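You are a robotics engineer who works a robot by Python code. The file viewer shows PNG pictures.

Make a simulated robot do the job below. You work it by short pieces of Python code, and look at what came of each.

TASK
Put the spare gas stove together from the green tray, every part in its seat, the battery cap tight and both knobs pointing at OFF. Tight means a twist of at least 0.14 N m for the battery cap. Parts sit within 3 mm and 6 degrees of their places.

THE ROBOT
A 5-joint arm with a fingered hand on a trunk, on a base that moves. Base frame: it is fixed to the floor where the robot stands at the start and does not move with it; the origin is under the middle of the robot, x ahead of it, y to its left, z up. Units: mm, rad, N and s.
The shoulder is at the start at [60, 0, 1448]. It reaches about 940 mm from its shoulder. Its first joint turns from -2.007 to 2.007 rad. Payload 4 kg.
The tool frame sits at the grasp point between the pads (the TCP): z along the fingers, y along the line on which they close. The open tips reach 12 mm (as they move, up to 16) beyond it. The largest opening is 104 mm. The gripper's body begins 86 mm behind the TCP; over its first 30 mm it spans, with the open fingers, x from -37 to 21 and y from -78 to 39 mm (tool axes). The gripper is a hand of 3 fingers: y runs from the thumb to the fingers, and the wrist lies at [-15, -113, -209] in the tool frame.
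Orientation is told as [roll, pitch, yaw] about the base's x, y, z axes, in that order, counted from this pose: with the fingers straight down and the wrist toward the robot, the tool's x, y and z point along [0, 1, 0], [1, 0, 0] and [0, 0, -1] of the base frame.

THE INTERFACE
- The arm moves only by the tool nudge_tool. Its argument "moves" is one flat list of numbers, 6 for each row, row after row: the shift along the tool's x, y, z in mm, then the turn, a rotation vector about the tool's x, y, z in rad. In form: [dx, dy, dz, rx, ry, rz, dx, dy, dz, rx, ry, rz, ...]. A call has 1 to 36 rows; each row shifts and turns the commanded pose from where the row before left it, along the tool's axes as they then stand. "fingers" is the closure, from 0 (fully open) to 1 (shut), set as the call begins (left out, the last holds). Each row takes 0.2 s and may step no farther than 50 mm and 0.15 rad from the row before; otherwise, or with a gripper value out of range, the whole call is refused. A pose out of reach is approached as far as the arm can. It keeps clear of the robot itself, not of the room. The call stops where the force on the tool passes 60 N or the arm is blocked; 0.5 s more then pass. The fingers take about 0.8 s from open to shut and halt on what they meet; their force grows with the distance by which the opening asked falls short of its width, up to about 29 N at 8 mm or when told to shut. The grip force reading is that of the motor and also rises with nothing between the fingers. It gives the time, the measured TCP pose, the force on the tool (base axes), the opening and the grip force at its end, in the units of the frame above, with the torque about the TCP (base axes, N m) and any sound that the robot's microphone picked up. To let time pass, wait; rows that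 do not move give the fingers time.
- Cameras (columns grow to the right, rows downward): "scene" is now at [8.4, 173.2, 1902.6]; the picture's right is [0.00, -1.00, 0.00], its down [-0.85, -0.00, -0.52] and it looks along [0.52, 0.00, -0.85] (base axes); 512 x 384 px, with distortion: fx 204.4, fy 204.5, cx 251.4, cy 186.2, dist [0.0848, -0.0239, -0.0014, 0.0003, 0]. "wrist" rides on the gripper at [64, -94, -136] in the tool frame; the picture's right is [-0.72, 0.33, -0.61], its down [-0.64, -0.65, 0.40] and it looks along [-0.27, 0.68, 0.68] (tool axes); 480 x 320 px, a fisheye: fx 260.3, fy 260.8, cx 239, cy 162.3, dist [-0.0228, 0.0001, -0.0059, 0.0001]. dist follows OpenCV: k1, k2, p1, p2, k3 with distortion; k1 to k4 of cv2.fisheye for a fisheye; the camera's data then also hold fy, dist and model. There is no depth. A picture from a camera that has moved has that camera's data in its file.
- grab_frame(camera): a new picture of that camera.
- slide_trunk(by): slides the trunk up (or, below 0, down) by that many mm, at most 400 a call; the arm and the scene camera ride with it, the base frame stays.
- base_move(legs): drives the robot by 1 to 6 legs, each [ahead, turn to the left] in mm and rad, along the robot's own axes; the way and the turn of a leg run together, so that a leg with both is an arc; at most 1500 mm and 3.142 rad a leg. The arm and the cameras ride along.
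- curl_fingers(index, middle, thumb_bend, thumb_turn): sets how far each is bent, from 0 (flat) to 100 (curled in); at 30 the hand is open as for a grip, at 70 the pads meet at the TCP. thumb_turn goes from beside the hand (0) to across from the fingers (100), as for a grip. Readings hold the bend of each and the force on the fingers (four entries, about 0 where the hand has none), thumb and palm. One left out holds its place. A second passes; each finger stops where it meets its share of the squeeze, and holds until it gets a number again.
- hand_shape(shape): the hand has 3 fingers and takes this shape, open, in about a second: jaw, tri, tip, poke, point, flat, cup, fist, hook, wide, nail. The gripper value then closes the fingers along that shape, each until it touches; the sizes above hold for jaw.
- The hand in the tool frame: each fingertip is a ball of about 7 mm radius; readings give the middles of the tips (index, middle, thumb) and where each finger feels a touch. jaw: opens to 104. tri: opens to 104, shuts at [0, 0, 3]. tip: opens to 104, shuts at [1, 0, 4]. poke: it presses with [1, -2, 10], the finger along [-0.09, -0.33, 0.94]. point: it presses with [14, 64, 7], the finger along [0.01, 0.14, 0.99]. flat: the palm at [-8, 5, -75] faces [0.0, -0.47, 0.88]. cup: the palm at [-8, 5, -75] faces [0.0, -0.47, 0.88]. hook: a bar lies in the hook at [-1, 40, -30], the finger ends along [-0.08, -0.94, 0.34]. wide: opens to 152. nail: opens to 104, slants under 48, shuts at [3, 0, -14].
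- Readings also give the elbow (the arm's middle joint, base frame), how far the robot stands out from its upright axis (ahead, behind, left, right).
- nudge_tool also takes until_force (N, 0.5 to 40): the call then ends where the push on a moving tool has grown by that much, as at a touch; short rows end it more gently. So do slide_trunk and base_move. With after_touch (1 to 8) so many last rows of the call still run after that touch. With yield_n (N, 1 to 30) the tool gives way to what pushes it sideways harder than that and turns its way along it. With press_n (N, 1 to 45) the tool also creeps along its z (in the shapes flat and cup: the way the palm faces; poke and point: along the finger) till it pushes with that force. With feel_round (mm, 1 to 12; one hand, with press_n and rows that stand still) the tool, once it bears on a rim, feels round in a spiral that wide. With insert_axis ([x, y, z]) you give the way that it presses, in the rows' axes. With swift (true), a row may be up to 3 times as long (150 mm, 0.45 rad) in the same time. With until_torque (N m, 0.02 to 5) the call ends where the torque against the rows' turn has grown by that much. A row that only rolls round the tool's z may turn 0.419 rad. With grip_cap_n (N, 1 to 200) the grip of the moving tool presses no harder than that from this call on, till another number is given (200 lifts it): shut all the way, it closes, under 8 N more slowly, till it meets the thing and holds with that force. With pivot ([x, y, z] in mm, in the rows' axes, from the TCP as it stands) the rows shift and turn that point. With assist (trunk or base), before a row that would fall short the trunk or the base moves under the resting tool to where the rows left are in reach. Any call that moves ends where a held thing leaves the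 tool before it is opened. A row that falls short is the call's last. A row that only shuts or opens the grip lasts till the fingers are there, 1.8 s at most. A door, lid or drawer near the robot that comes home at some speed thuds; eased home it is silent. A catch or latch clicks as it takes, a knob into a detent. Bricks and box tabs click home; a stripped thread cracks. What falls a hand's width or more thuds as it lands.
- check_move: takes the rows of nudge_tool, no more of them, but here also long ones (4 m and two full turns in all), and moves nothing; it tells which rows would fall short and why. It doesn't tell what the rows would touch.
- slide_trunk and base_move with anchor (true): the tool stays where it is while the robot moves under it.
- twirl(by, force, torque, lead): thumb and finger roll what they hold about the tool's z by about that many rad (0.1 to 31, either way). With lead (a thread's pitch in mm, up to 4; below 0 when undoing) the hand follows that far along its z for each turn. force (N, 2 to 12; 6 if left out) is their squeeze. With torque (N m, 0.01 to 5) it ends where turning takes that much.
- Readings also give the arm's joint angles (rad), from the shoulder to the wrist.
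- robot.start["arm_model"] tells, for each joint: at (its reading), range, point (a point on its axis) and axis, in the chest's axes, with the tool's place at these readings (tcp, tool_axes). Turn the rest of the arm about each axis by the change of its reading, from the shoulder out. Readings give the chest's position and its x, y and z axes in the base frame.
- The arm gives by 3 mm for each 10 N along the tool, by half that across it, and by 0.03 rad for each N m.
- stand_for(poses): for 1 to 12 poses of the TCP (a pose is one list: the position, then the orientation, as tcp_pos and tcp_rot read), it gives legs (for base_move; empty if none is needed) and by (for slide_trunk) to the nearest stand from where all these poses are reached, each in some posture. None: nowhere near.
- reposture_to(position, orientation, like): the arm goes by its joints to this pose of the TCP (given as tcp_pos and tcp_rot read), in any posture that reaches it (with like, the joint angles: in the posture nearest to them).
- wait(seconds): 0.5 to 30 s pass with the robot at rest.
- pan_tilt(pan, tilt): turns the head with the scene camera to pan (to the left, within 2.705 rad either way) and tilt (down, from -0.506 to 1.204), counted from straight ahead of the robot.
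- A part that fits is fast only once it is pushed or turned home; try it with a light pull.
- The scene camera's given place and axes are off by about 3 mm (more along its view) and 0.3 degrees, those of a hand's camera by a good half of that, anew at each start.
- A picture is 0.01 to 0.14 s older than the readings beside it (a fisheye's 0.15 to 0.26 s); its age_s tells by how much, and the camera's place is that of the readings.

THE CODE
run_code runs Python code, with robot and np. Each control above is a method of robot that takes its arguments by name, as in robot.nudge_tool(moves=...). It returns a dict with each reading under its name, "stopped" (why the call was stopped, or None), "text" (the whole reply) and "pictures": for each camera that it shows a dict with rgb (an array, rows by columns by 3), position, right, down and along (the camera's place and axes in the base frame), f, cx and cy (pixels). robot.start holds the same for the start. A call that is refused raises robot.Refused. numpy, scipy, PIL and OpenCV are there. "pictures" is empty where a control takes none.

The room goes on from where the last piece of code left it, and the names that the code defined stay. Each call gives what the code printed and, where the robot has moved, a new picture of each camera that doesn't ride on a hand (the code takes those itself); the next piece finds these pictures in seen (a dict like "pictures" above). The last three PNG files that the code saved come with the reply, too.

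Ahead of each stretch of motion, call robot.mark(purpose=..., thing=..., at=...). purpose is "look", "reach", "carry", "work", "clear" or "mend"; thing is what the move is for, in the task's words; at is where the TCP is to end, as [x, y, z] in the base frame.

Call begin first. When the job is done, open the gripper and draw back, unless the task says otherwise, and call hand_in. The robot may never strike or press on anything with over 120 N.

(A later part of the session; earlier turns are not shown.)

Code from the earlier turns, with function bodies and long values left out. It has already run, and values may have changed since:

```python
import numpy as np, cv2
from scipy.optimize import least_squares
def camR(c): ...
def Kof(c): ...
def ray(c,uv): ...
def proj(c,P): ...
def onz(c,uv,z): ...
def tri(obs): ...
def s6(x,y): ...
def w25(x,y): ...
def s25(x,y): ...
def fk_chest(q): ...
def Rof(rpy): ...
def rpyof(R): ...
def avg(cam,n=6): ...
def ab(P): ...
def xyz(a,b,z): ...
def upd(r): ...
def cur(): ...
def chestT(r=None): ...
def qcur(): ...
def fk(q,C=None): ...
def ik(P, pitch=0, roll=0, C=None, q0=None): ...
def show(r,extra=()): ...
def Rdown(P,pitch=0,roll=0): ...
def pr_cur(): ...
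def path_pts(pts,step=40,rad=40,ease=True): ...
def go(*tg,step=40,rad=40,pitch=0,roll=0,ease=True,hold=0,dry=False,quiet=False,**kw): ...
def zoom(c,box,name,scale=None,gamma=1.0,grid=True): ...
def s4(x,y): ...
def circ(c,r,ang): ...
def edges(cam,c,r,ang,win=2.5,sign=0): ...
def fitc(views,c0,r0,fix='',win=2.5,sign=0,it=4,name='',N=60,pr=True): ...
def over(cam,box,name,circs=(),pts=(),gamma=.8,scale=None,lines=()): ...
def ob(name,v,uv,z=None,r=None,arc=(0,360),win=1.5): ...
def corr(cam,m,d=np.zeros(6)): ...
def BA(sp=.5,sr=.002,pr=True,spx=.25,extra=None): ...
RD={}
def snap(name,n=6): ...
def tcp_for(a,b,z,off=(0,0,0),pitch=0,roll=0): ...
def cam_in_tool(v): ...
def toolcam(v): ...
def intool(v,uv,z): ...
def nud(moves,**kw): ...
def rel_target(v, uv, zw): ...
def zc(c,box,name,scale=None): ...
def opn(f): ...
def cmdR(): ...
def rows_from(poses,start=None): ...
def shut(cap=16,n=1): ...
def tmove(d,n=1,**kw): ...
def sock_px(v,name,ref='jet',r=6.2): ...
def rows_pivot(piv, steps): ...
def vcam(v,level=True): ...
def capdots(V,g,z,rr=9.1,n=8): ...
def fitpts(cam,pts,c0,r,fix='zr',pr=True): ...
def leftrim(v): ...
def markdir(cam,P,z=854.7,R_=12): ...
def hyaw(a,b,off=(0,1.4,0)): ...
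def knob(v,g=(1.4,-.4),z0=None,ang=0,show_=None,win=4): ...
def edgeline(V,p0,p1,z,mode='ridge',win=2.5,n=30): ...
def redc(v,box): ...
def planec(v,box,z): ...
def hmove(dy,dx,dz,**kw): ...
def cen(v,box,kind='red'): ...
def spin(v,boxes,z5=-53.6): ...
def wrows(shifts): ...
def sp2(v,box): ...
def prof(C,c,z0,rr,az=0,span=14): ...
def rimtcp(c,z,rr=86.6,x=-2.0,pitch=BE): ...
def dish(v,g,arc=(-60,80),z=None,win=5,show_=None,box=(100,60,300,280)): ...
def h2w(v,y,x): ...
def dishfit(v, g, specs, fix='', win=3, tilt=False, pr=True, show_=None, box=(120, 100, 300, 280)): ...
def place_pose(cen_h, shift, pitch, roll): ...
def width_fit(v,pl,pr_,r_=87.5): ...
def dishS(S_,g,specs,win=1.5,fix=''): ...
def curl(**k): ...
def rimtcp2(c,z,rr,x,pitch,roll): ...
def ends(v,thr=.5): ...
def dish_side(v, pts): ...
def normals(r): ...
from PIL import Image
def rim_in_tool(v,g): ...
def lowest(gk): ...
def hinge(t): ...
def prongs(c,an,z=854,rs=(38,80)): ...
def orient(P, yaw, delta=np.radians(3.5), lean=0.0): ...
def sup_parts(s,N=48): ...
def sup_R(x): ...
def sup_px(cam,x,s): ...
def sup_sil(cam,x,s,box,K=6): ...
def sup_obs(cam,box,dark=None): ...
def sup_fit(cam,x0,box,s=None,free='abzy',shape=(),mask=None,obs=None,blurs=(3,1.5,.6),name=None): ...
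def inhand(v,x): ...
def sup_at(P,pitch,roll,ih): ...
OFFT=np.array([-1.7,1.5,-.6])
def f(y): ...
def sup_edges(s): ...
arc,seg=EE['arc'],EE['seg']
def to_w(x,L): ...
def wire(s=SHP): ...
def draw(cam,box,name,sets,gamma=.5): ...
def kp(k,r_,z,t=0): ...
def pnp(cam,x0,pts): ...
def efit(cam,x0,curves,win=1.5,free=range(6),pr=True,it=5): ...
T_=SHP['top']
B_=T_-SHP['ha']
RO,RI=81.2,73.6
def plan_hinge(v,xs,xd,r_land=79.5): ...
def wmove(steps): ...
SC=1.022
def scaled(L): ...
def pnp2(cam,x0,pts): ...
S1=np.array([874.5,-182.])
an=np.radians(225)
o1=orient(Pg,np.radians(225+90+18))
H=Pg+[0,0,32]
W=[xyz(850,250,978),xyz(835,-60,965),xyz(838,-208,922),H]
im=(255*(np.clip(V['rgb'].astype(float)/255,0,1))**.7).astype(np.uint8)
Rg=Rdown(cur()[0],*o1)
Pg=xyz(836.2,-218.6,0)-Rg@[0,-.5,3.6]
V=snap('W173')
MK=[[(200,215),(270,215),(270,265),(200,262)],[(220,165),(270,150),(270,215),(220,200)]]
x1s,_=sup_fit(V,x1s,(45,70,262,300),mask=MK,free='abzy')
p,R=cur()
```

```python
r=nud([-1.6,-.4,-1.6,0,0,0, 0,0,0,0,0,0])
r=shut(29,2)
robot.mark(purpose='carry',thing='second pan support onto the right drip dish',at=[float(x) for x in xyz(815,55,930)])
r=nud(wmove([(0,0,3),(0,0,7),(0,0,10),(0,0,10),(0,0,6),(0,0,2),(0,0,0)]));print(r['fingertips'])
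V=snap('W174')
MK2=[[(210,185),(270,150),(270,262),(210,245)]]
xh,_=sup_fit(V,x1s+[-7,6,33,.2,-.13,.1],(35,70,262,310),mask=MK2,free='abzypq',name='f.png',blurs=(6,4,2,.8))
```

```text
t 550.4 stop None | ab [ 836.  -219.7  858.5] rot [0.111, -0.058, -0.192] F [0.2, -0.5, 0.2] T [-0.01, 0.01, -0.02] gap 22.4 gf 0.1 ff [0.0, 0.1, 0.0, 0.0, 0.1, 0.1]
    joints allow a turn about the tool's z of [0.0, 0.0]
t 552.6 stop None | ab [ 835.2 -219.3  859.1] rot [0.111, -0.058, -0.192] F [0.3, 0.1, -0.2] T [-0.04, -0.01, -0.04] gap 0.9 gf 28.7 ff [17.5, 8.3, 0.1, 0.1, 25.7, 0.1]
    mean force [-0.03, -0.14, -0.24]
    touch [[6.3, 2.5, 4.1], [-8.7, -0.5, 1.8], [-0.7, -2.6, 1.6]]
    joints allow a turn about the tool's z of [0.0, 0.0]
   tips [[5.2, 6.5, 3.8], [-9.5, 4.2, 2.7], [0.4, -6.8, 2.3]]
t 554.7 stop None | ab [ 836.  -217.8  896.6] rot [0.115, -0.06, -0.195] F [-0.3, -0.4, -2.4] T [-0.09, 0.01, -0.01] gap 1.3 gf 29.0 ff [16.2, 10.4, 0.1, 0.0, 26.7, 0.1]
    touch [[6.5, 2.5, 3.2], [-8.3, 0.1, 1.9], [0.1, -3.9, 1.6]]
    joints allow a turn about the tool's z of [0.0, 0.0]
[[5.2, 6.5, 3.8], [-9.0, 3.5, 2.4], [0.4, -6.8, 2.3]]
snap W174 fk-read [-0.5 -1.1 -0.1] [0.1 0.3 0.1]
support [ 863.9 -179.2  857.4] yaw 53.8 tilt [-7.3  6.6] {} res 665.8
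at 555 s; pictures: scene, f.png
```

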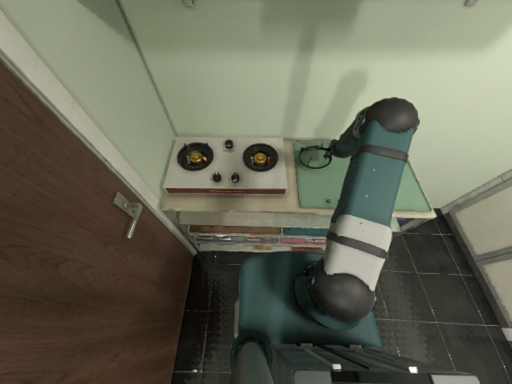

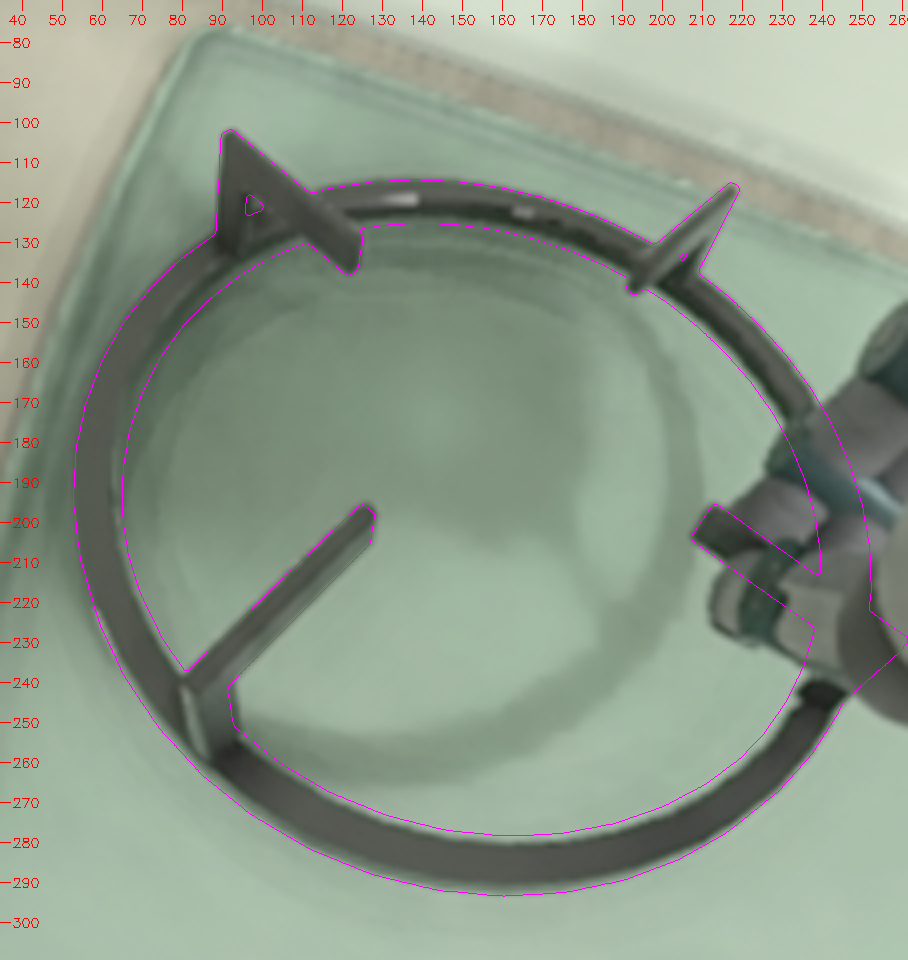

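```python
ih=inhand('W174',xh);print(ih[0].round(1));iht=(ih[0]-OFFT,ih[1])
DR=np.array([828.,105.5]);RR=np.radians(27)
def f(y):
    x=sup_at(xyz(y[0],y[1],968),y[2],RR,iht);u=np.array([np.cos(x[3]),np.sin(x[3])])
    return [x[0]-DR[0]-1,x[1]-DR[1]-2,(x[4:]@u)*100]
y=least_squares(f,[805,55,.15]).x;H=xyz(y[0],y[1],968);oR=np.array([y[2],RR]);x=sup_at(H,*oR,iht)
print(y[:2].round(1),np.degrees(oR).round(1),x[:3].round(1),np.degrees(x[3:]).round(1),'x up',np.degrees(np.arcsin(Rdown(H,*oR)[2,0])).round(1))
W=[xyz(832,-205,975),xyz(812,0,995),H]
print(go(*W,step=32,rad=50,pitch=oR[0],roll=oR[1],dry=True)['text'][:200])
r=go(*W,step=30,rad=50,pitch=oR[0],roll=oR[1],hold=1);print(r['fingertips'])
V=snap('W175',10)
zoom(V,(30,60,300,320),'w.png',gamma=.5)
```

```text
[42.3  4.5 44.7]
[807.  55.] [10. 27.] [829.  107.5 940.5] [65.9  3.1 -1.4] x up 19.4
every row is in reach
fingertips at the last pose, as now bent (base frame): [[765.0, 285.0, 967.0], [763.0, 272.0, 964.0], [752.0, 281.0, 966.0]]
t 558.2 stop None | ab [807.1  54.  968.5] rot [0.339, -0.109, -0.004] F [-0.1, 0.1, -2.9] T [-0.14, 0.0, -0.03] gap 0.4 gf 28.6 ff [16.1, 9.9, 0.1, 0.0, 25.8, 0.0]
    touch [[6.5, 0.6, 2.7], [-11.2, 0.3, 1.8], [-1.1, -2.1, 1.7]]
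    joints allow a turn about the tool's z of [0.0, 0.0]
   err [ 0.4 -0.9  0.5]
[[6.3, 4.4, 4.4], [-11.5, 5.4, 1.2], [-0.7, -7.3, 2.0]]
snap W175 fk-read [ 0.   0.2 -0.2] [-1.3 -0.5  0.5]
at 558 s; pictures: scene, w.png
```

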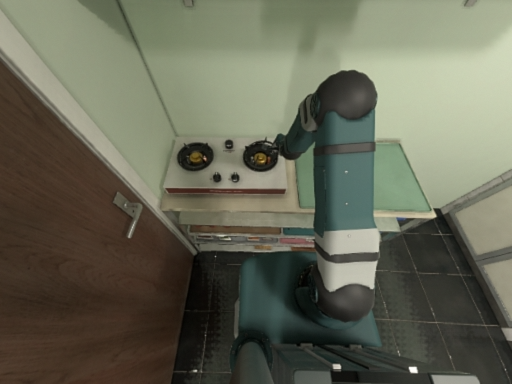

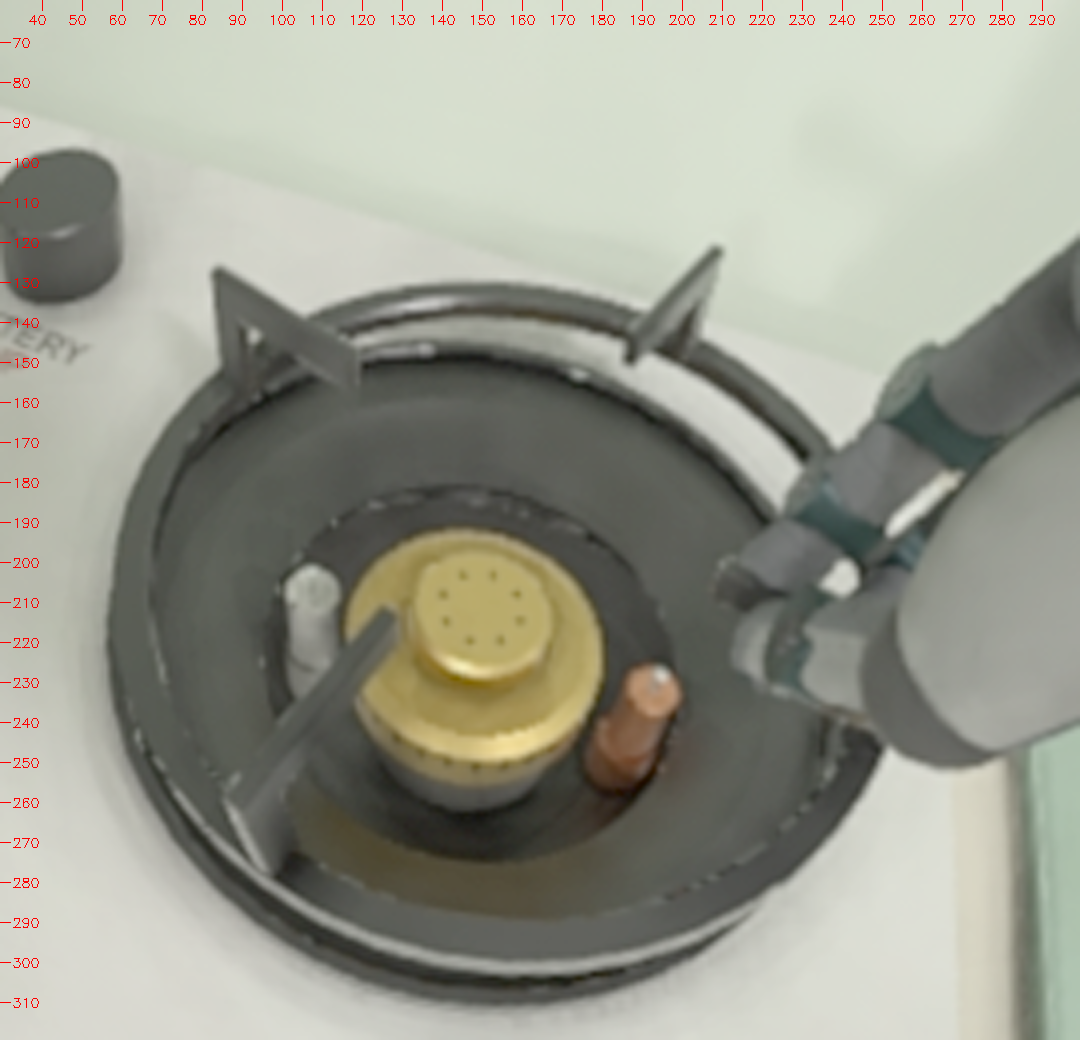

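```python
box=(50,110,265,318);p,R=cur();xp=sup_at(p,*pr_cur(),ih)
xs=pnp2(V,xp,[(kp(0,80.5,T_),(84,127)),(kp(0,40.3,T_),(118.7,147.5)),(kp(0,40.3,B_),(118.5,157.5)),(kp(1,40.3,T_),(127,212.5)),(kp(1,80.5,T_),(88.5,260.5)),(kp(3,80.5,T_),(208.8,121.8)),(kp(3,40.3,T_),(187,140.5)),(kp(3,40.3,B_),(187,149.8)),(kp(2,40.3,T_),(211.5,200)),(kp(2,40.3,B_),(209,209))])
cv4=[scaled(c) for c in [arc(RO,6,-125,-100),arc(RO,6,-75,-15),arc(RO,6,12,65),arc(RO,6,100,125),arc(RI,6,15,75),arc(RI,6,100,165),arc(RI,0,-120,-98),arc(RI,0,-80,-25),seg(1,(42,-1.4,T_),(78,-1.4,T_)),seg(0,(54,-1.4,T_),(79,-1.4,T_)),seg(0,(80.5,-1.4,12),(80.5,-1.4,33),6)]]
xs2=efit(V,xs,cv4)
xd2=efit(V,(830,104.6,883.8,0,0,0),[arc(87.5,19,-35,25),arc(87.5,11,145,205),arc(51.5,1.5,-60,110)],win=2.5,free=[0,1,2],it=7)
draw(V,box,'f.png',[(to_w(xs2,wire()*SC),(255,0,255)),(to_w(xd2,np.vstack([arc(87.5,19,0,360),arc(87.5,11,130,230),arc(51.5,1.5,0,360)])),(0,255,255))])
hc=np.mean([(145.2,203.3),(152.7,203.2),(158.7,207.9),(159.7,214.7),(154.6,219.7),(147,219.6),(141.2,214.6),(140.3,207.9)],0)
for dz in (21,23,25): print(dz,ab(onz(V,np.array([hc]),xd2[2]+dz))[0].round(1))
```

```text
pnp [829.5 102.5 926. ] [70.1 -4.6  0.7] [-0.6  0.1 -0.6  0.7 -0.1 -1.   0.4 -0.3  0.  -0.   0.8 -1.1  1.4  2.7 -0.4  1.2 -0.1  0.2 -0.3 -1.5]
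efit [828.45 103.19 927.81] [70.7 -4.4  1. ] n 102 of 145 mad 0.11 [np.float64(-0.0), np.float64(0.0), np.float64(0.2), np.float64(-0.2), np.float64(-0.2), np.float64(0.1), None, None, np.float64(0.0), np.float64(0.0), np.float64(-0.7)]
efit [832.31 107.56 880.77] [0. 0. 0.] n 82 of 96 mad 0.2 [np.float64(0.2), np.float64(-0.0), np.float64(-0.1)]
21 [833.5 107.8 901.8]
23 [832.3 107.7 903.8]
25 [831.  107.7 905.8]
at 558 s; pictures: f.png
```

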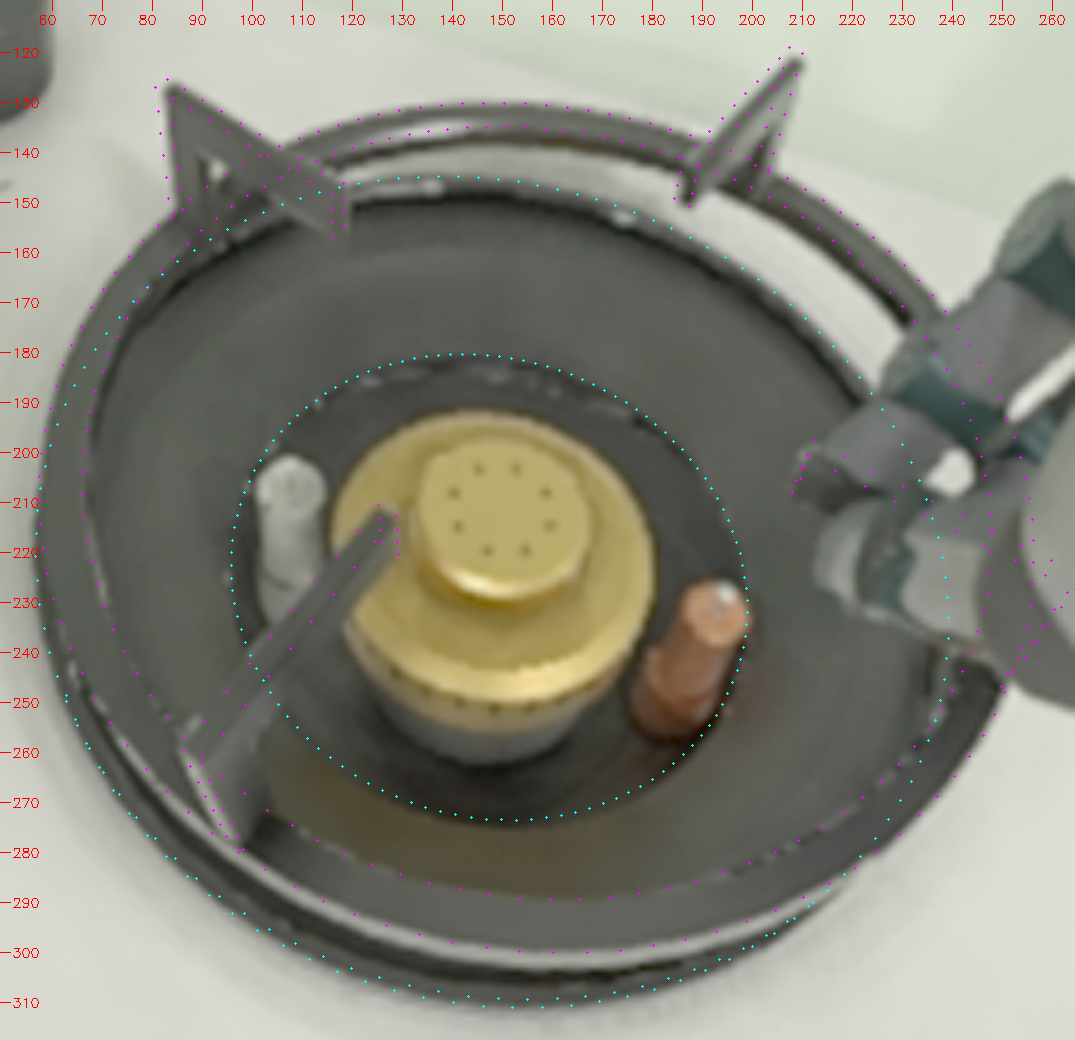

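```python
r=nud(wmove([(1.2,1.5,-3),(1.6,1.8,-6),(1.0,1.0,-5),(0,0,-3),(0,0,0)]))
V=snap('W176',10);box=(45,90,270,320)
p,R=cur();xp=sup_at(p,*pr_cur(),inhand('W175',xs2))
xs3=efit(V,xp,cv4,win=2.)
xd3=efit(V,xd2,[arc(87.5,19,100,130),arc(87.5,11,145,215),arc(51.5,1.5,-60,110)],win=2.5,free=[0,1,2],it=7)
draw(V,box,'f.png',[(to_w(xs3,wire()*SC),(255,0,255)),(to_w(xd3,np.vstack([arc(87.5,19,0,360),arc(87.5,11,130,230),arc(51.5,1.5,0,360)])),(0,255,255))])
zoom(V,box,'w.png',gamma=.45)
print('offset',(xs3-xd3)[:3].round(1))
```

```text
t 560.4 stop None | ab [811.1  58.2 951.4] rot [0.345, -0.108, -0.002] F [0.9, -1.8, -1.4] T [-0.03, -0.01, -0.03] gap 0.1 gf 28.9 ff [15.9, 10.3, 0.0, 0.0, 25.6, 0.0]
    touch [[6.9, 1.0, 2.9], [-12.3, 0.7, 2.0], [-1.1, -2.9, 3.2]]
    joints allow a turn about the tool's z of [0.0, 0.0]
snap W176 fk-read [-1.3  1.4  0.1] [-0.9 -1.3  1.4]
efit [832.69 107.61 907.54] [70.3 -3.8 -0. ] n 72 of 145 mad 0.27 [np.float64(-0.1), np.float64(-0.1), np.float64(-0.0), np.float64(-0.3), np.float64(0.1), np.float64(0.1), np.float64(-0.2), np.float64(0.3), np.float64(0.1), np.float64(-0.3), np.float64(0.0)]
efit [833.55 108.02 875.83] [0. 0. 0.] n 60 of 89 mad 0.24 [np.float64(0.3), np.float64(-0.1), np.float64(-0.0)]
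offset [-0.9 -0.4 31.7]
at 560 s; pictures: scene, f.png, w.png
```

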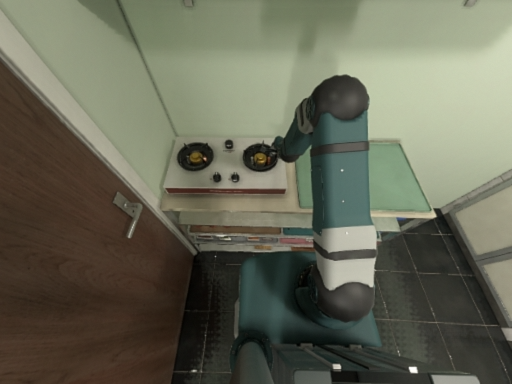

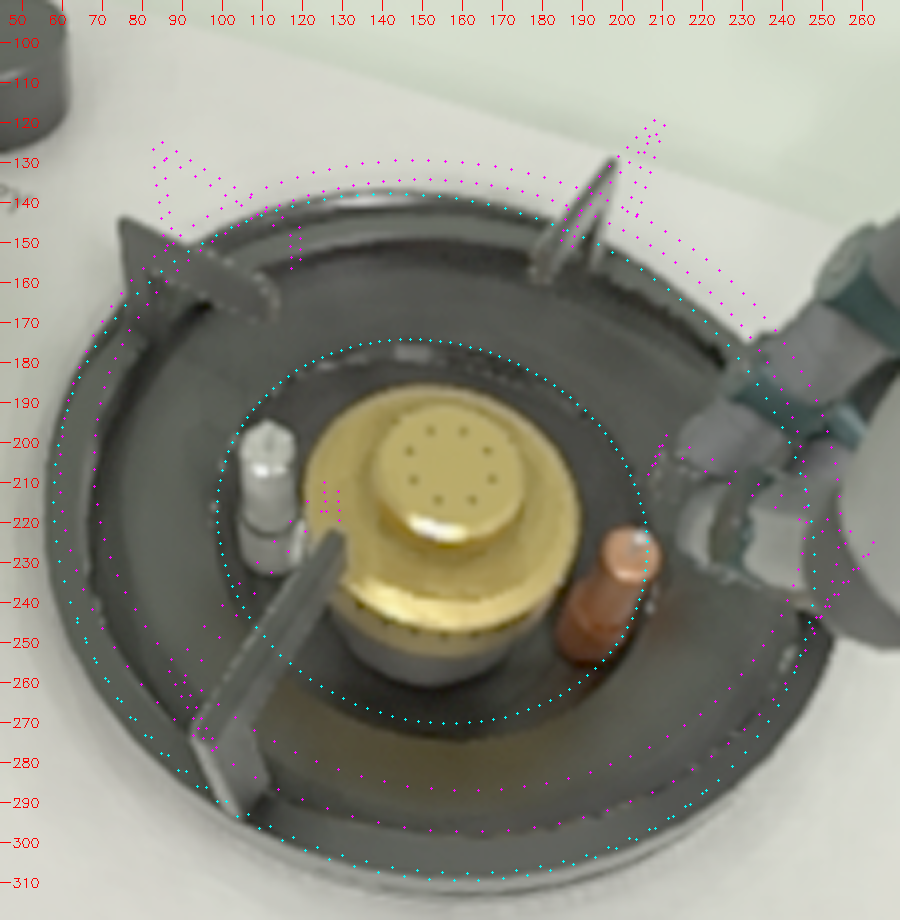

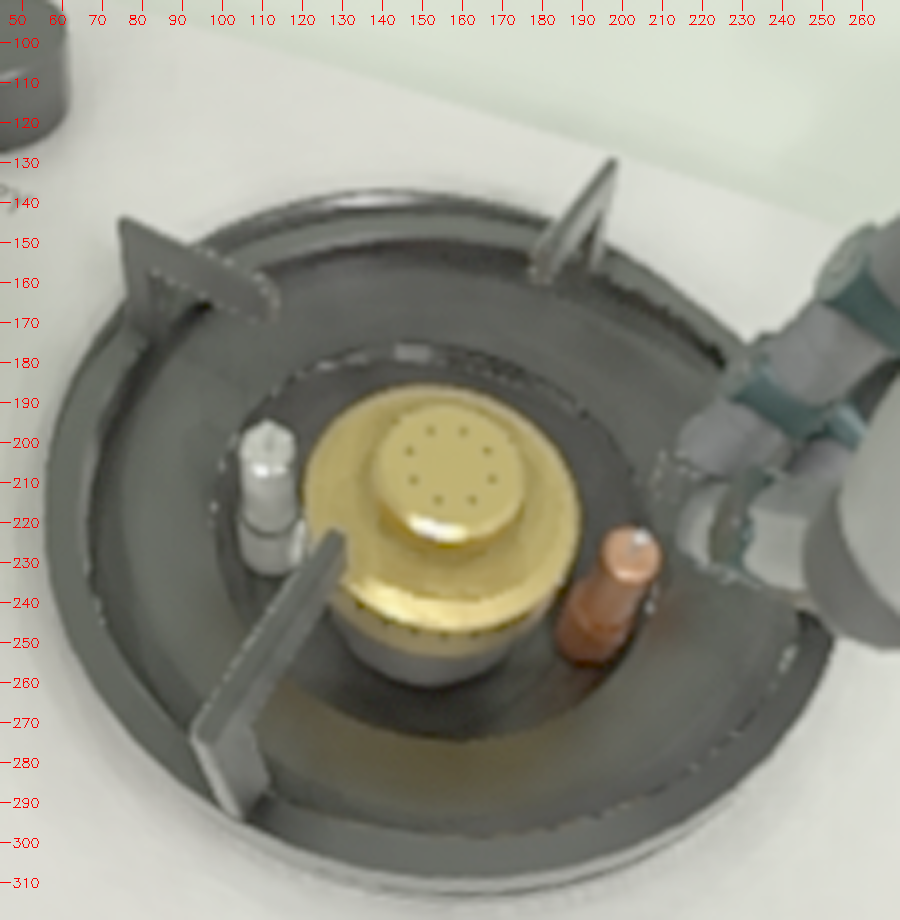

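```python
xs=pnp2(V,xp,[(kp(0,80.5,T_),(75.7,144.3)),(kp(0,40.3,T_),(113.7,160.3)),(kp(0,40.3,B_),(113.7,169.5)),(kp(1,40.3,T_),(128.5,223)),(kp(1,80.5,T_),(94.5,273.3)),(kp(3,80.5,T_),(197.7,129.5)),(kp(3,40.3,T_),(178.5,151)),(kp(3,40.3,B_),(179.5,160.3)),(kp(2,40.3,T_),(209.5,202.5))])
cv5=[scaled(c) for c in [arc(RO,6,-60,-25),arc(RO,6,12,65),arc(RO,0,100,125),arc(RO,6,130,160),arc(RI,6,15,75),arc(RI,6,100,165),arc(RI,6,-75,-20),seg(1,(42,-1.4,T_),(78,-1.4,T_)),seg(0,(64,-1.4,T_),(79,-1.4,T_),6),seg(3,(60,1.4,T_),(79,1.4,T_),6)]]
xs3=efit(V,xs,cv5,win=1.5)
xd3=efit(V,(831.5,107.6,880.8,0,0,0),[arc(87.5,19,-20,35),arc(51.5,1.5,-60,215)],win=2.,free=[0,1],it=7)
draw(V,box,'f.png',[(to_w(xs3,wire()*SC),(255,0,255)),(to_w(xd3,np.vstack([arc(87.5,19,0,360),arc(51.5,1.5,0,360)])),(0,255,255))])
hc=np.mean([(152.2,197),(160.3,197.1),(166.3,202.1),(167.5,209.1),(162.3,214.5),(154,214.3),(147.8,209.2),(147,202)],0)
print(ab(onz(V,np.array([hc]),903.8))[0].round(1),'offset',(xs3-xd3)[:3].round(1))
p,R=cur()
for nm,xx in (('W175',xs2),('W176',xs3)):
    pp=np.array(RD[nm]['tcp_pos']);RR_=Rof(RD[nm]['tcp_rot']);print(nm,[ (sup_R(xx).T@(ab(pp+RR_@(np.array(t)+OFFT))-xx[:3])).round(1) for t in RD[nm]['fingertips']])
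```

```text
pnp [824.3 106.6 902.8] [75.4 -6.4  4.9] [-0.1 -0.2 -1.4  1.4 -0.8  0.7  0.1 -1.   0.3 -0.6  0.6 -0.7  1.9  0.5 -0.4 -0.7  0.   0.9]
efit [824.57 106.94 901.46] [74.9 -6.5  4.6] n 72 of 127 mad 0.19 [None, np.float64(0.2), np.float64(-0.3), np.float64(0.7), np.float64(-0.0), np.float64(-0.0), np.float64(0.1), np.float64(-0.0), np.float64(-0.1), np.float64(0.0)]
efit [828.32 106.22 880.8 ] [0. 0. 0.] n 84 of 109 mad 0.31 [np.float64(0.6), np.float64(0.2)]
[830.3 106.8 903.8] offset [-3.8  0.7 20.7]
W175 [array([-50.5,  -2.3,  35.5]), array([-68. ,  -4.4,  31.3]), array([-58.3,   9. ,  33.6])]
W176 [array([-50.7,  -4.3,  43.2]), array([-68. ,  -4.3,  35.5]), array([-57.9,   7.9,  38.8])]
at 560 s; pictures: f.png
```

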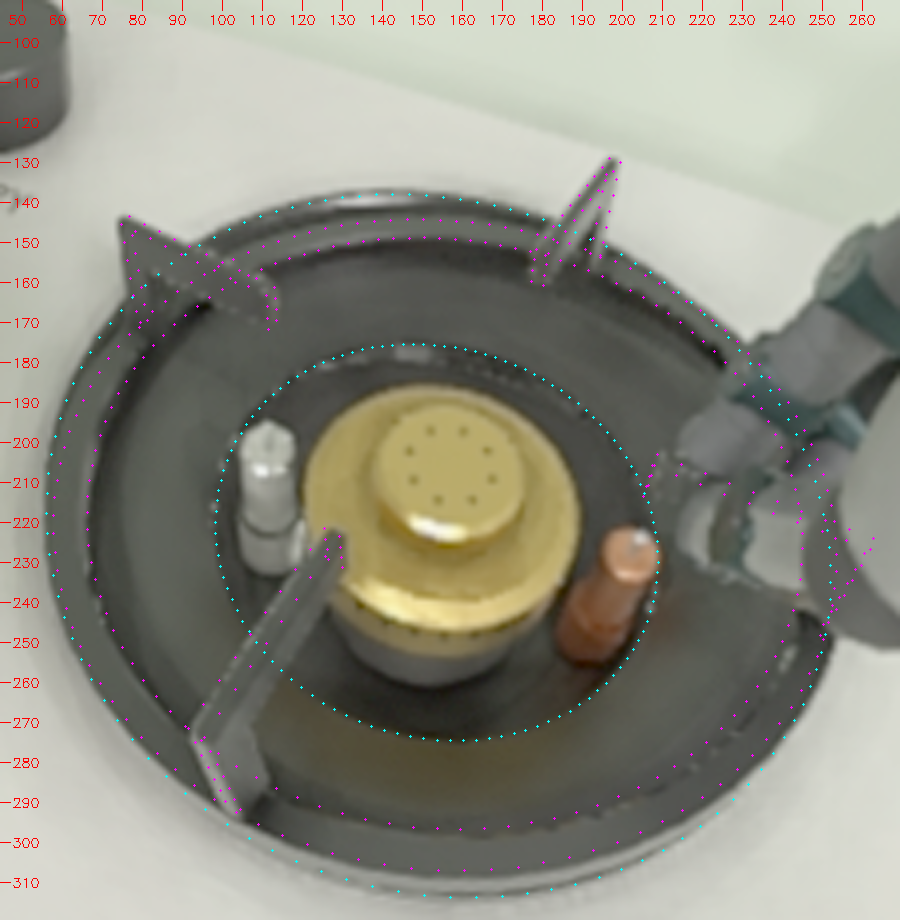

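```python
r=nud(wmove([(2.5,-.3,-2),(2.5,-1,-3.5),(1.5,-1.2,-3),(.5,-.5,-1.5),(0,0,0)]));print(r['fingertips'])
V=snap('W177',10);box=(45,90,275,320)
zoom(V,box,'w.png',gamma=.45)
```

```text
t 561.8 stop None | ab [818.4  57.4 942.9] rot [0.343, -0.11, -0.004] F [-0.2, -1.5, -0.8] T [0.02, 0.0, 0.0] gap 0.0 gf 28.8 ff [15.0, 10.5, 0.0, 0.1, 25.6, 0.1]
    touch [[6.9, 0.1, 3.3], [-11.0, 1.0, 1.7], [-0.6, -3.5, 2.4]]
    joints allow a turn about the tool's z of [0.0, 0.0]
[[6.9, 5.1, 4.0], [-11.9, 4.9, 3.1], [0.1, -7.4, 1.9]]
snap W177 fk-read [-0.7 -1.1 -0.8] [-1.2  0.8  0.8]
at 562 s; pictures: scene, w.png
```

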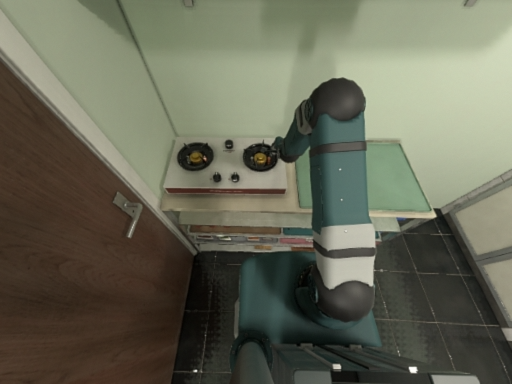

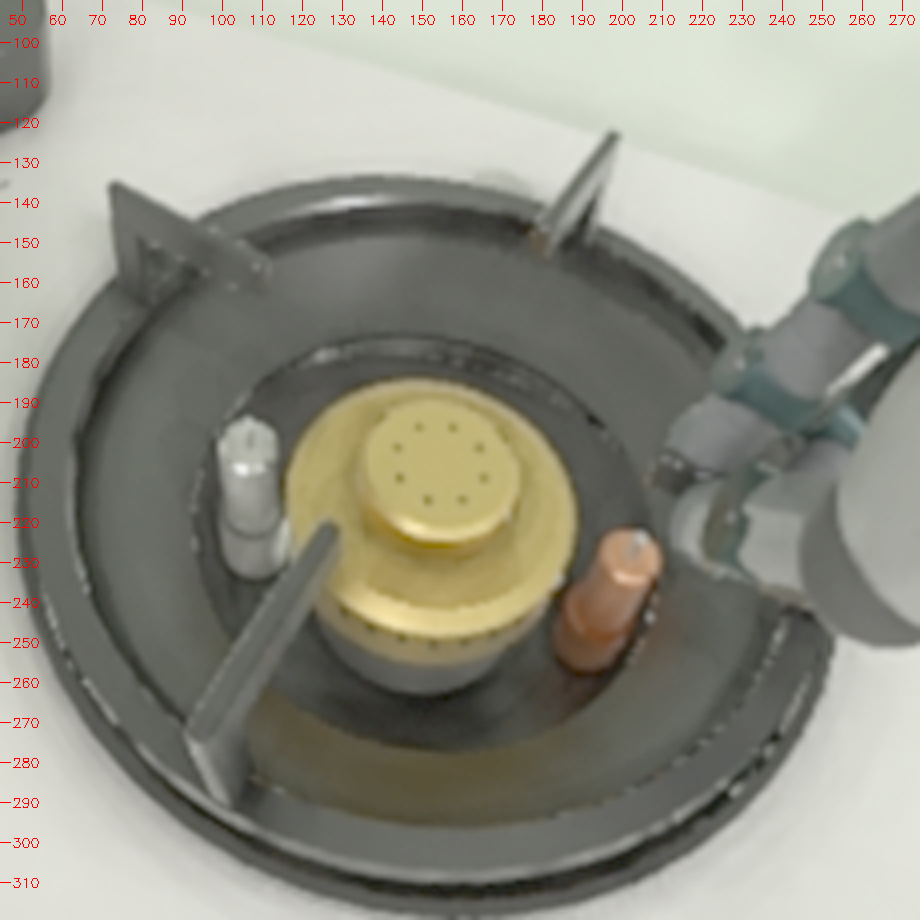

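```python
p,R=cur()
xs=pnp2(V,(831,106,897,1.3,-.05,.03),[(kp(0,80.5,T_),(73.5,135.5)),(kp(0,40.3,T_),(112,154.3)),(kp(1,40.3,T_),(127,220.5)),(kp(1,80.5,T_),(93,274.5)),(kp(3,80.5,T_),(198,122.8)),(kp(3,40.3,T_),(179,143.3)),(kp(3,40.3,B_),(180,152.8)),(kp(2,40.3,T_),(208.5,203))])
cv6=[scaled(c) for c in [arc(RO,6,-75,-15),arc(RO,6,12,65),arc(RO,6,100,160),arc(RI,6,15,75),arc(RI,6,100,165),arc(RI,6,-75,-20),seg(1,(42,-1.4,T_),(78,-1.4,T_)),seg(0,(64,-1.4,T_),(79,-1.4,T_),6),seg(3,(60,1.4,T_),(79,1.4,T_),6)]]
xs3=efit(V,xs,cv6,win=1.5)
xd3=efit(V,(831.5,107.6,880.8,0,0,0),[arc(87.5,19,15,55),arc(87.5,19,90,130),arc(87.5,11,150,215),arc(51.5,1.5,-60,215)],win=2.,free=[0,1,2],it=7)
draw(V,box,'f.png',[(to_w(xs3,wire()*SC),(255,0,255)),(to_w(xd3,np.vstack([arc(87.5,19,0,360),arc(87.5,11,130,230),arc(51.5,1.5,0,360)])),(0,255,255))])
hc=np.mean([(149.2,196.2),(157.7,196.2),(164.2,201.2),(165.5,208.7),(160,214.3),(151.5,214.3),(144.4,208.8),(143.9,201.2)],0)
print(ab(onz(V,np.array([hc]),xd3[2]+23))[0].round(1),'offset',(xs3-xd3)[:3].round(1))
print([ (sup_R(xs3).T@(ab(p+R@(np.array(t)+OFFT))-xs3[:3])).round(1) for t in r['fingertips']])
```

```text
pnp [833.5 107.5 898.4] [75.3 -3.7  0.5] [-0.4 -0.5 -1.4  0.8 -0.1  0.3  0.3 -0.9  1.2 -1.6  1.4  2.3 -1.3  0.6  0.1 -0.5]
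efit [830.86 107.26 900.57] [75.1 -4.1  1.7] n 90 of 138 mad 0.19 [np.float64(0.4), np.float64(0.0), np.float64(-0.1), np.float64(-0.0), np.float64(0.3), np.float64(-0.2), np.float64(0.0), np.float64(-0.1), np.float64(-0.0)]
efit [830.46 107.09 881.9 ] [0. 0. 0.] n 102 of 138 mad 0.2 [np.float64(0.1), np.float64(0.1), np.float64(-0.1), np.float64(-0.0)]
[830.7 106.7 904.9] offset [ 0.4  0.2 18.7]
[array([-48.6,  -7.3,  38. ]), array([-66.1,  -7.2,  31.2]), array([-55.2,   5.3,  35.7])]
at 562 s; pictures: f.png
```

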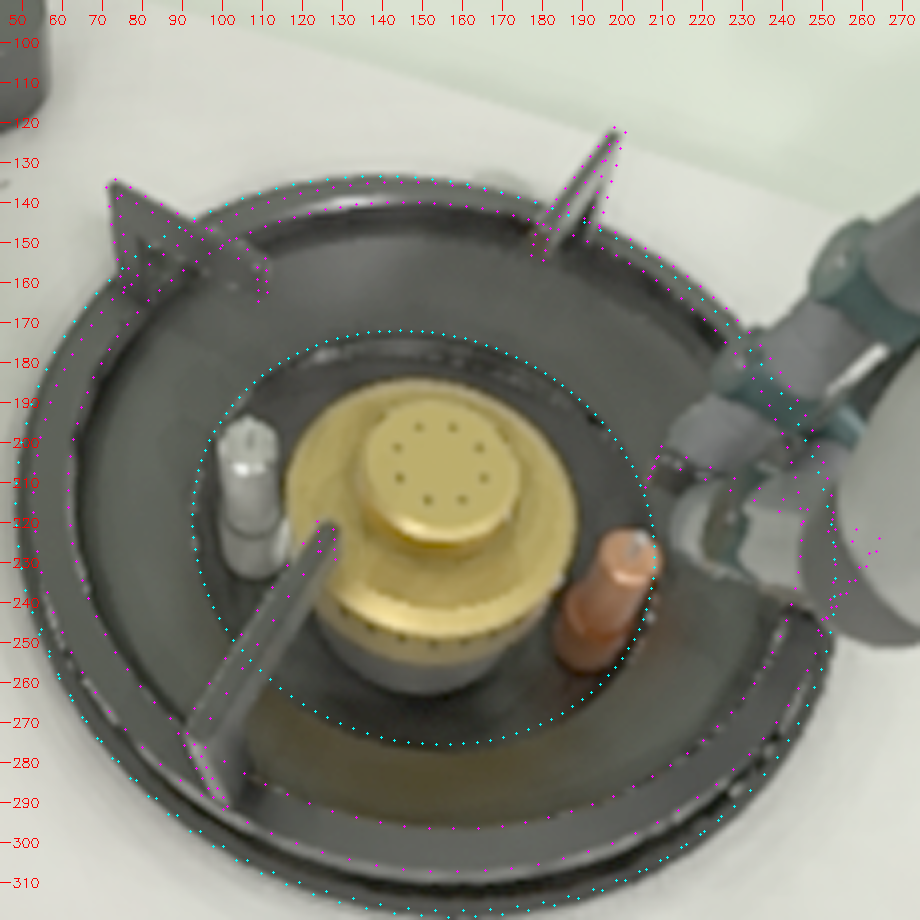

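```python
r=nud(wmove([(-.4,-1,-3),(-.3,-1,-3.5),(-.2,-.6,-2.5),(-.1,-.2,-1.8),(0,0,-1.5),(0,0,0)]),until_force=3.5);print(r['fingertips'])
V=snap('W178',10);box=(40,85,280,320)
p,R=cur()
xs4=efit(V,(830.7,107,895.3,1.31,0,0),cv6,win=2.5,it=7)
xd4=efit(V,xd3,[arc(87.5,19,15,55),arc(87.5,19,90,130),arc(87.5,11,150,185),arc(51.5,1.5,-60,215)],win=2.5,free=[0,1,2],it=7)
draw(V,box,'f.png',[(to_w(xs4,wire()*SC),(255,0,255)),(to_w(xd4,np.vstack([arc(87.5,19,0,360),arc(87.5,11,130,230),arc(51.5,1.5,0,360)])),(0,255,255))])
zoom(V,box,'w.png',gamma=.45);print('offset',(xs4-xd4)[:3].round(1))
```

```text
t 563.5 stop stopped in row 6: the force on the tool changed by as much as was asked; the commanded pose now lies on the row's line, as far along as the tool got | ab [816.   53.8 932.2] rot [0.34, -0.112, -0.005] F [-0.5, -2.2, 0.2] T [0.04, -0.02, 0.02] gap 0.0 gf 28.8 ff [14.6, 10.2, 0.1, 0.0, 25.2, 0.0]
    touch [[6.9, 1.5, 2.6], [-9.0, 0.4, 2.9], [0.4, -3.0, 2.3]]
    joints allow a turn about the tool's z of [0.0, 0.0]
    stopped in row 6 the force on the tool changed by as much as was asked; the commanded pose now lies on the row's line, as far along as the tool got
[[6.9, 5.1, 4.0], [-9.8, 4.6, 3.2], [0.9, -7.7, 1.9]]
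snap W178 fk-read [1.1 0.5 1.2] [-0.2 -0.2  0.7]
efit [830.92 106.77 896.87] [75.3 -0.3  0.8] n 94 of 138 mad 0.24 [np.float64(0.4), np.float64(0.2), np.float64(-0.1), np.float64(-0.3), np.float64(0.1), np.float64(-0.1), np.float64(0.0), None, np.float64(-0.1)]
efit [829.05 105.79 883.6 ] [0. 0. 0.] n 105 of 128 mad 0.1 [np.float64(0.2), np.float64(-0.1), np.float64(-0.2), np.float64(-0.0)]
offset [ 1.9  1.  13.3]
at 563 s; pictures: scene, f.png, w.png
```

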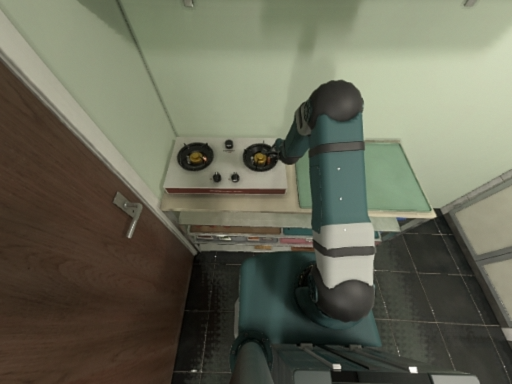

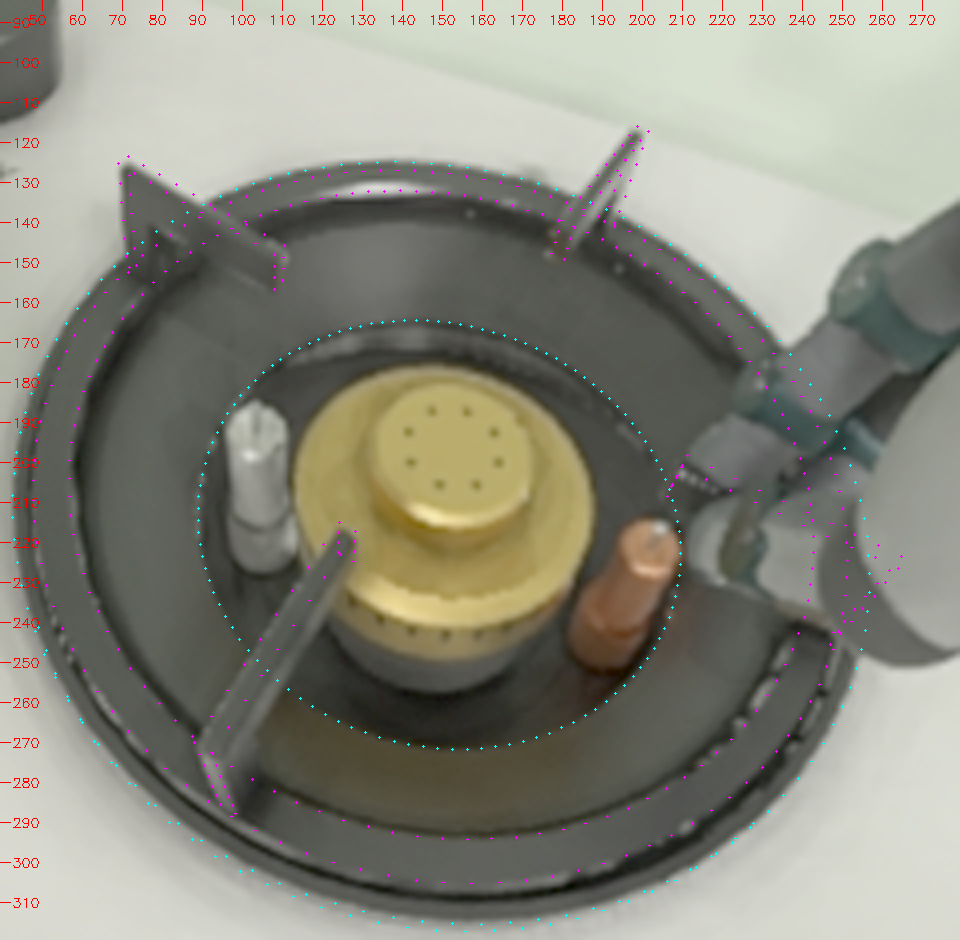

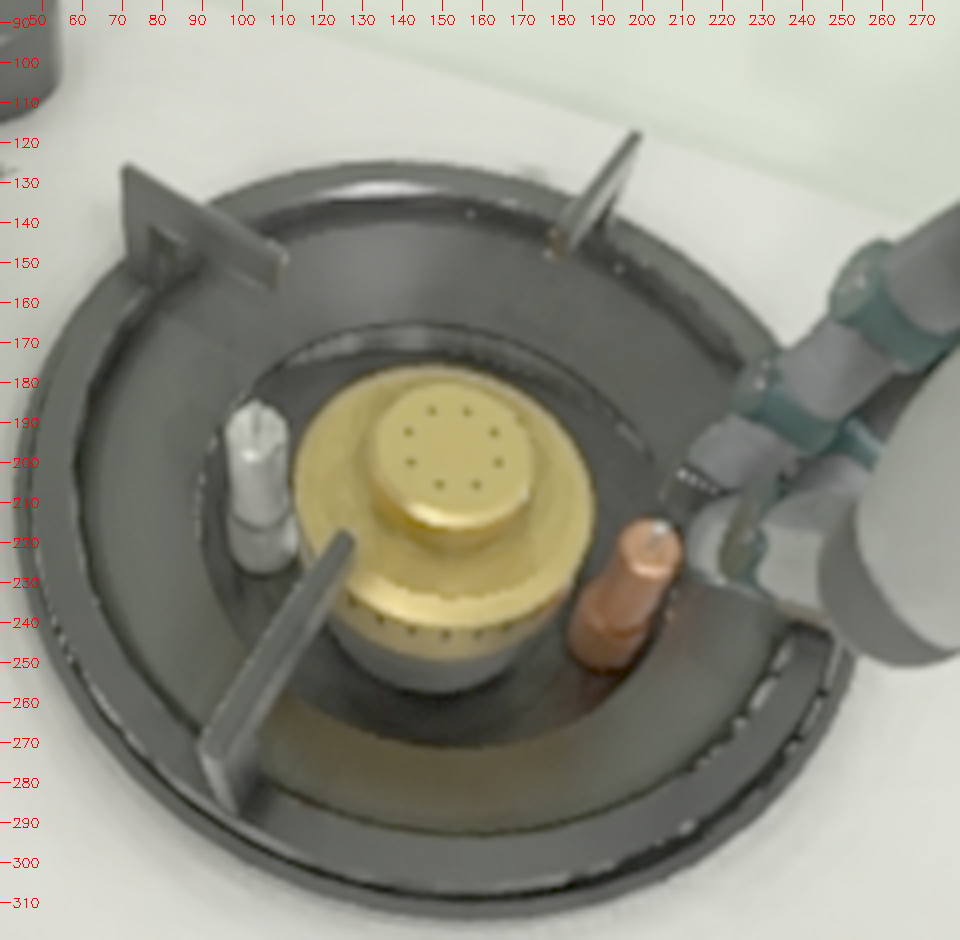

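```python
DC2=[arc(87.5,19,-5,5),arc(87.5,19,95,125),arc(87.5,11,150,215),arc(87.5,19,225,245),arc(51.5,1.5,-60,110),arc(51.5,1.5,135,215)]
xd5=efit(V,(830.5,106,882.3,0,0,0),DC2,win=1.5,free=[0,1,2],it=7)
xd6=efit(V,xd5,DC2,win=1.5,free=[0,1,2,4,5],it=7)
hc=np.mean([(147.3,187.3),(156.2,187.3),(162.8,192.4),(164,200),(158.5,205.7),(149.2,205.5),(142.2,200),(141.6,192.3)],0)
print(ab(onz(V,np.array([hc]),xd5[2]+23))[0].round(1))
draw(V,box,'f.png',[(to_w(xd5,np.vstack([arc(87.5,19,0,360),arc(87.5,11,130,230),arc(51.5,1.5,0,360)])),(0,255,255))])
```

```text
efit [829.21 105.93 883.35] [0. 0. 0.] n 96 of 123 mad 0.2 [np.float64(0.1), np.float64(-0.2), np.float64(0.1), np.float64(-0.2), np.float64(0.0), np.float64(0.2)]
efit [829.43 105.94 882.91] [ 0.   0.5 -0.4] n 99 of 123 mad 0.11 [np.float64(-0.1), np.float64(-0.0), np.float64(-0.0), np.float64(-0.1), np.float64(0.1), np.float64(-0.0)]
[830.3 106.3 906.3]
at 563 s; pictures: f.png
```

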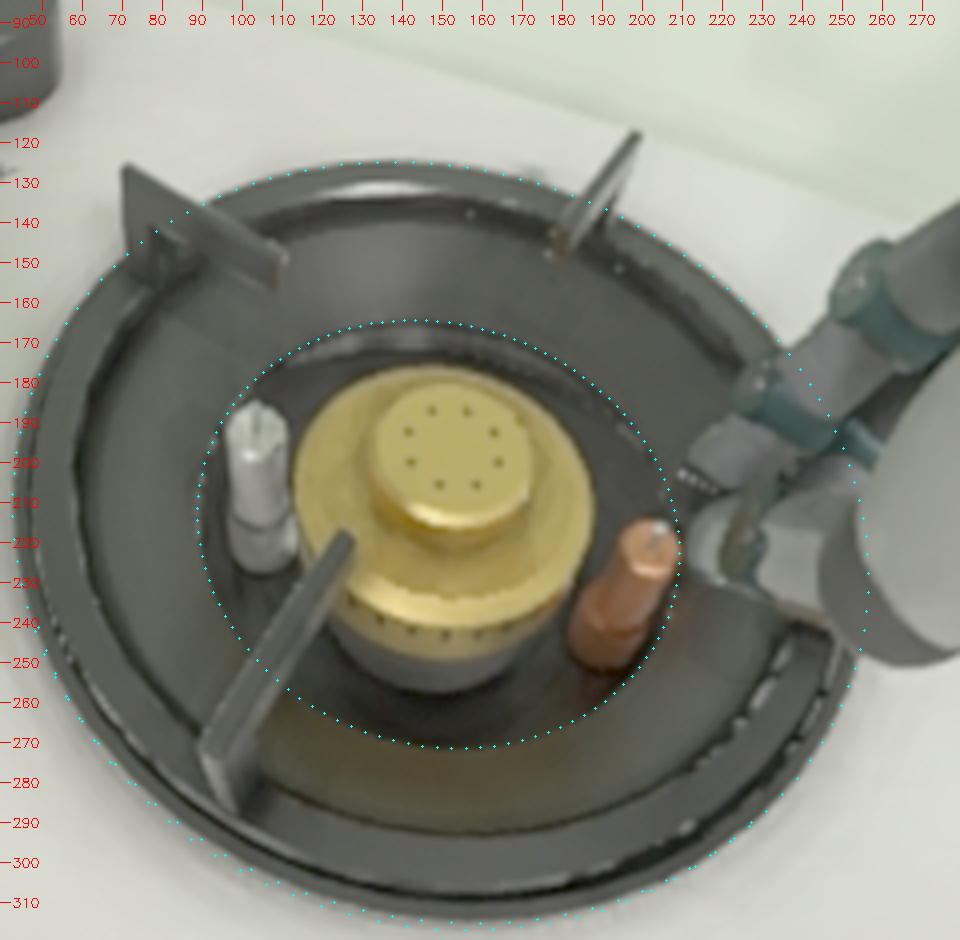

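```python
p,R=cur();Ct=ab(xyz(829.7,106.3,0)-R@OFFT)[:2];print(Ct)
zb=896.9+.6+32.0
def idx_tcp(phi,r_,off):
    e=np.array([np.cos(phi),np.sin(phi)]);n=np.array([-e[1],e[0]]);q=Ct+r_*e+off*n
    P=xyz(q[0],q[1],zb);Q=P.copy()
    for _ in range(3): Q=P-Rdown(Q,*oR)@[6,17.4,4]
    return Q
W=[idx_tcp(np.radians(255.3),70,15),idx_tcp(np.radians(250),72,7.5),idx_tcp(np.radians(241),72,6.8),idx_tcp(np.radians(233),72,6.8),idx_tcp(np.radians(225),72,6.8)]
print([ab(w).round(1) for w in W])
robot.mark(purpose='work',thing='second pan support: turn its prongs to the diagonals, like the first',at=[float(x) for x in W[-1]])
r=opn(.8);print(r['fingertips'])
r=go(*W,step=6,rad=6,pitch=oR[0],roll=oR[1],until_force=7,hold=1);print(r['fingertips'])
V=snap('W179',10);zoom(V,(20,60,280,320),'w.png',gamma=.45)
```

```text
[828.789 108.455]
[array([806.7,  35.8, 929.4]), array([792.4,  37.1, 929.4]), array([781. ,  40.9, 929.4]), array([772.1,  45.4, 929.4]), array([763.9,  51. , 929.4])]
[[5.6, 18.7, 3.9], [-11.5, 17.7, 4.5], [0.0, -19.2, 2.7]]
t 568.7 stop None | ab [764.8  49.7 928.3] rot [0.339, -0.111, -0.006] F [0.3, 0.0, 0.1] T [0.02, 0.0, 0.0] gap 21.1 gf 0.1 ff [0.7, 0.1, 0.0, 0.0, 0.0, 0.0]
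    touch [[8.3, 11.9, 3.0], None, None]
    joints allow a turn about the tool's z of [0.0, 0.0]
   err [ 1.2 -1.1 -1.1]
[[6.0, 16.7, 3.0], [-11.5, 17.7, 4.5], [0.0, -19.2, 2.7]]
snap W179 fk-read [ 1.1 -0.   1.3] [ 0.3 -2.3  1.6]
at 569 s; pictures: scene, w.png
```

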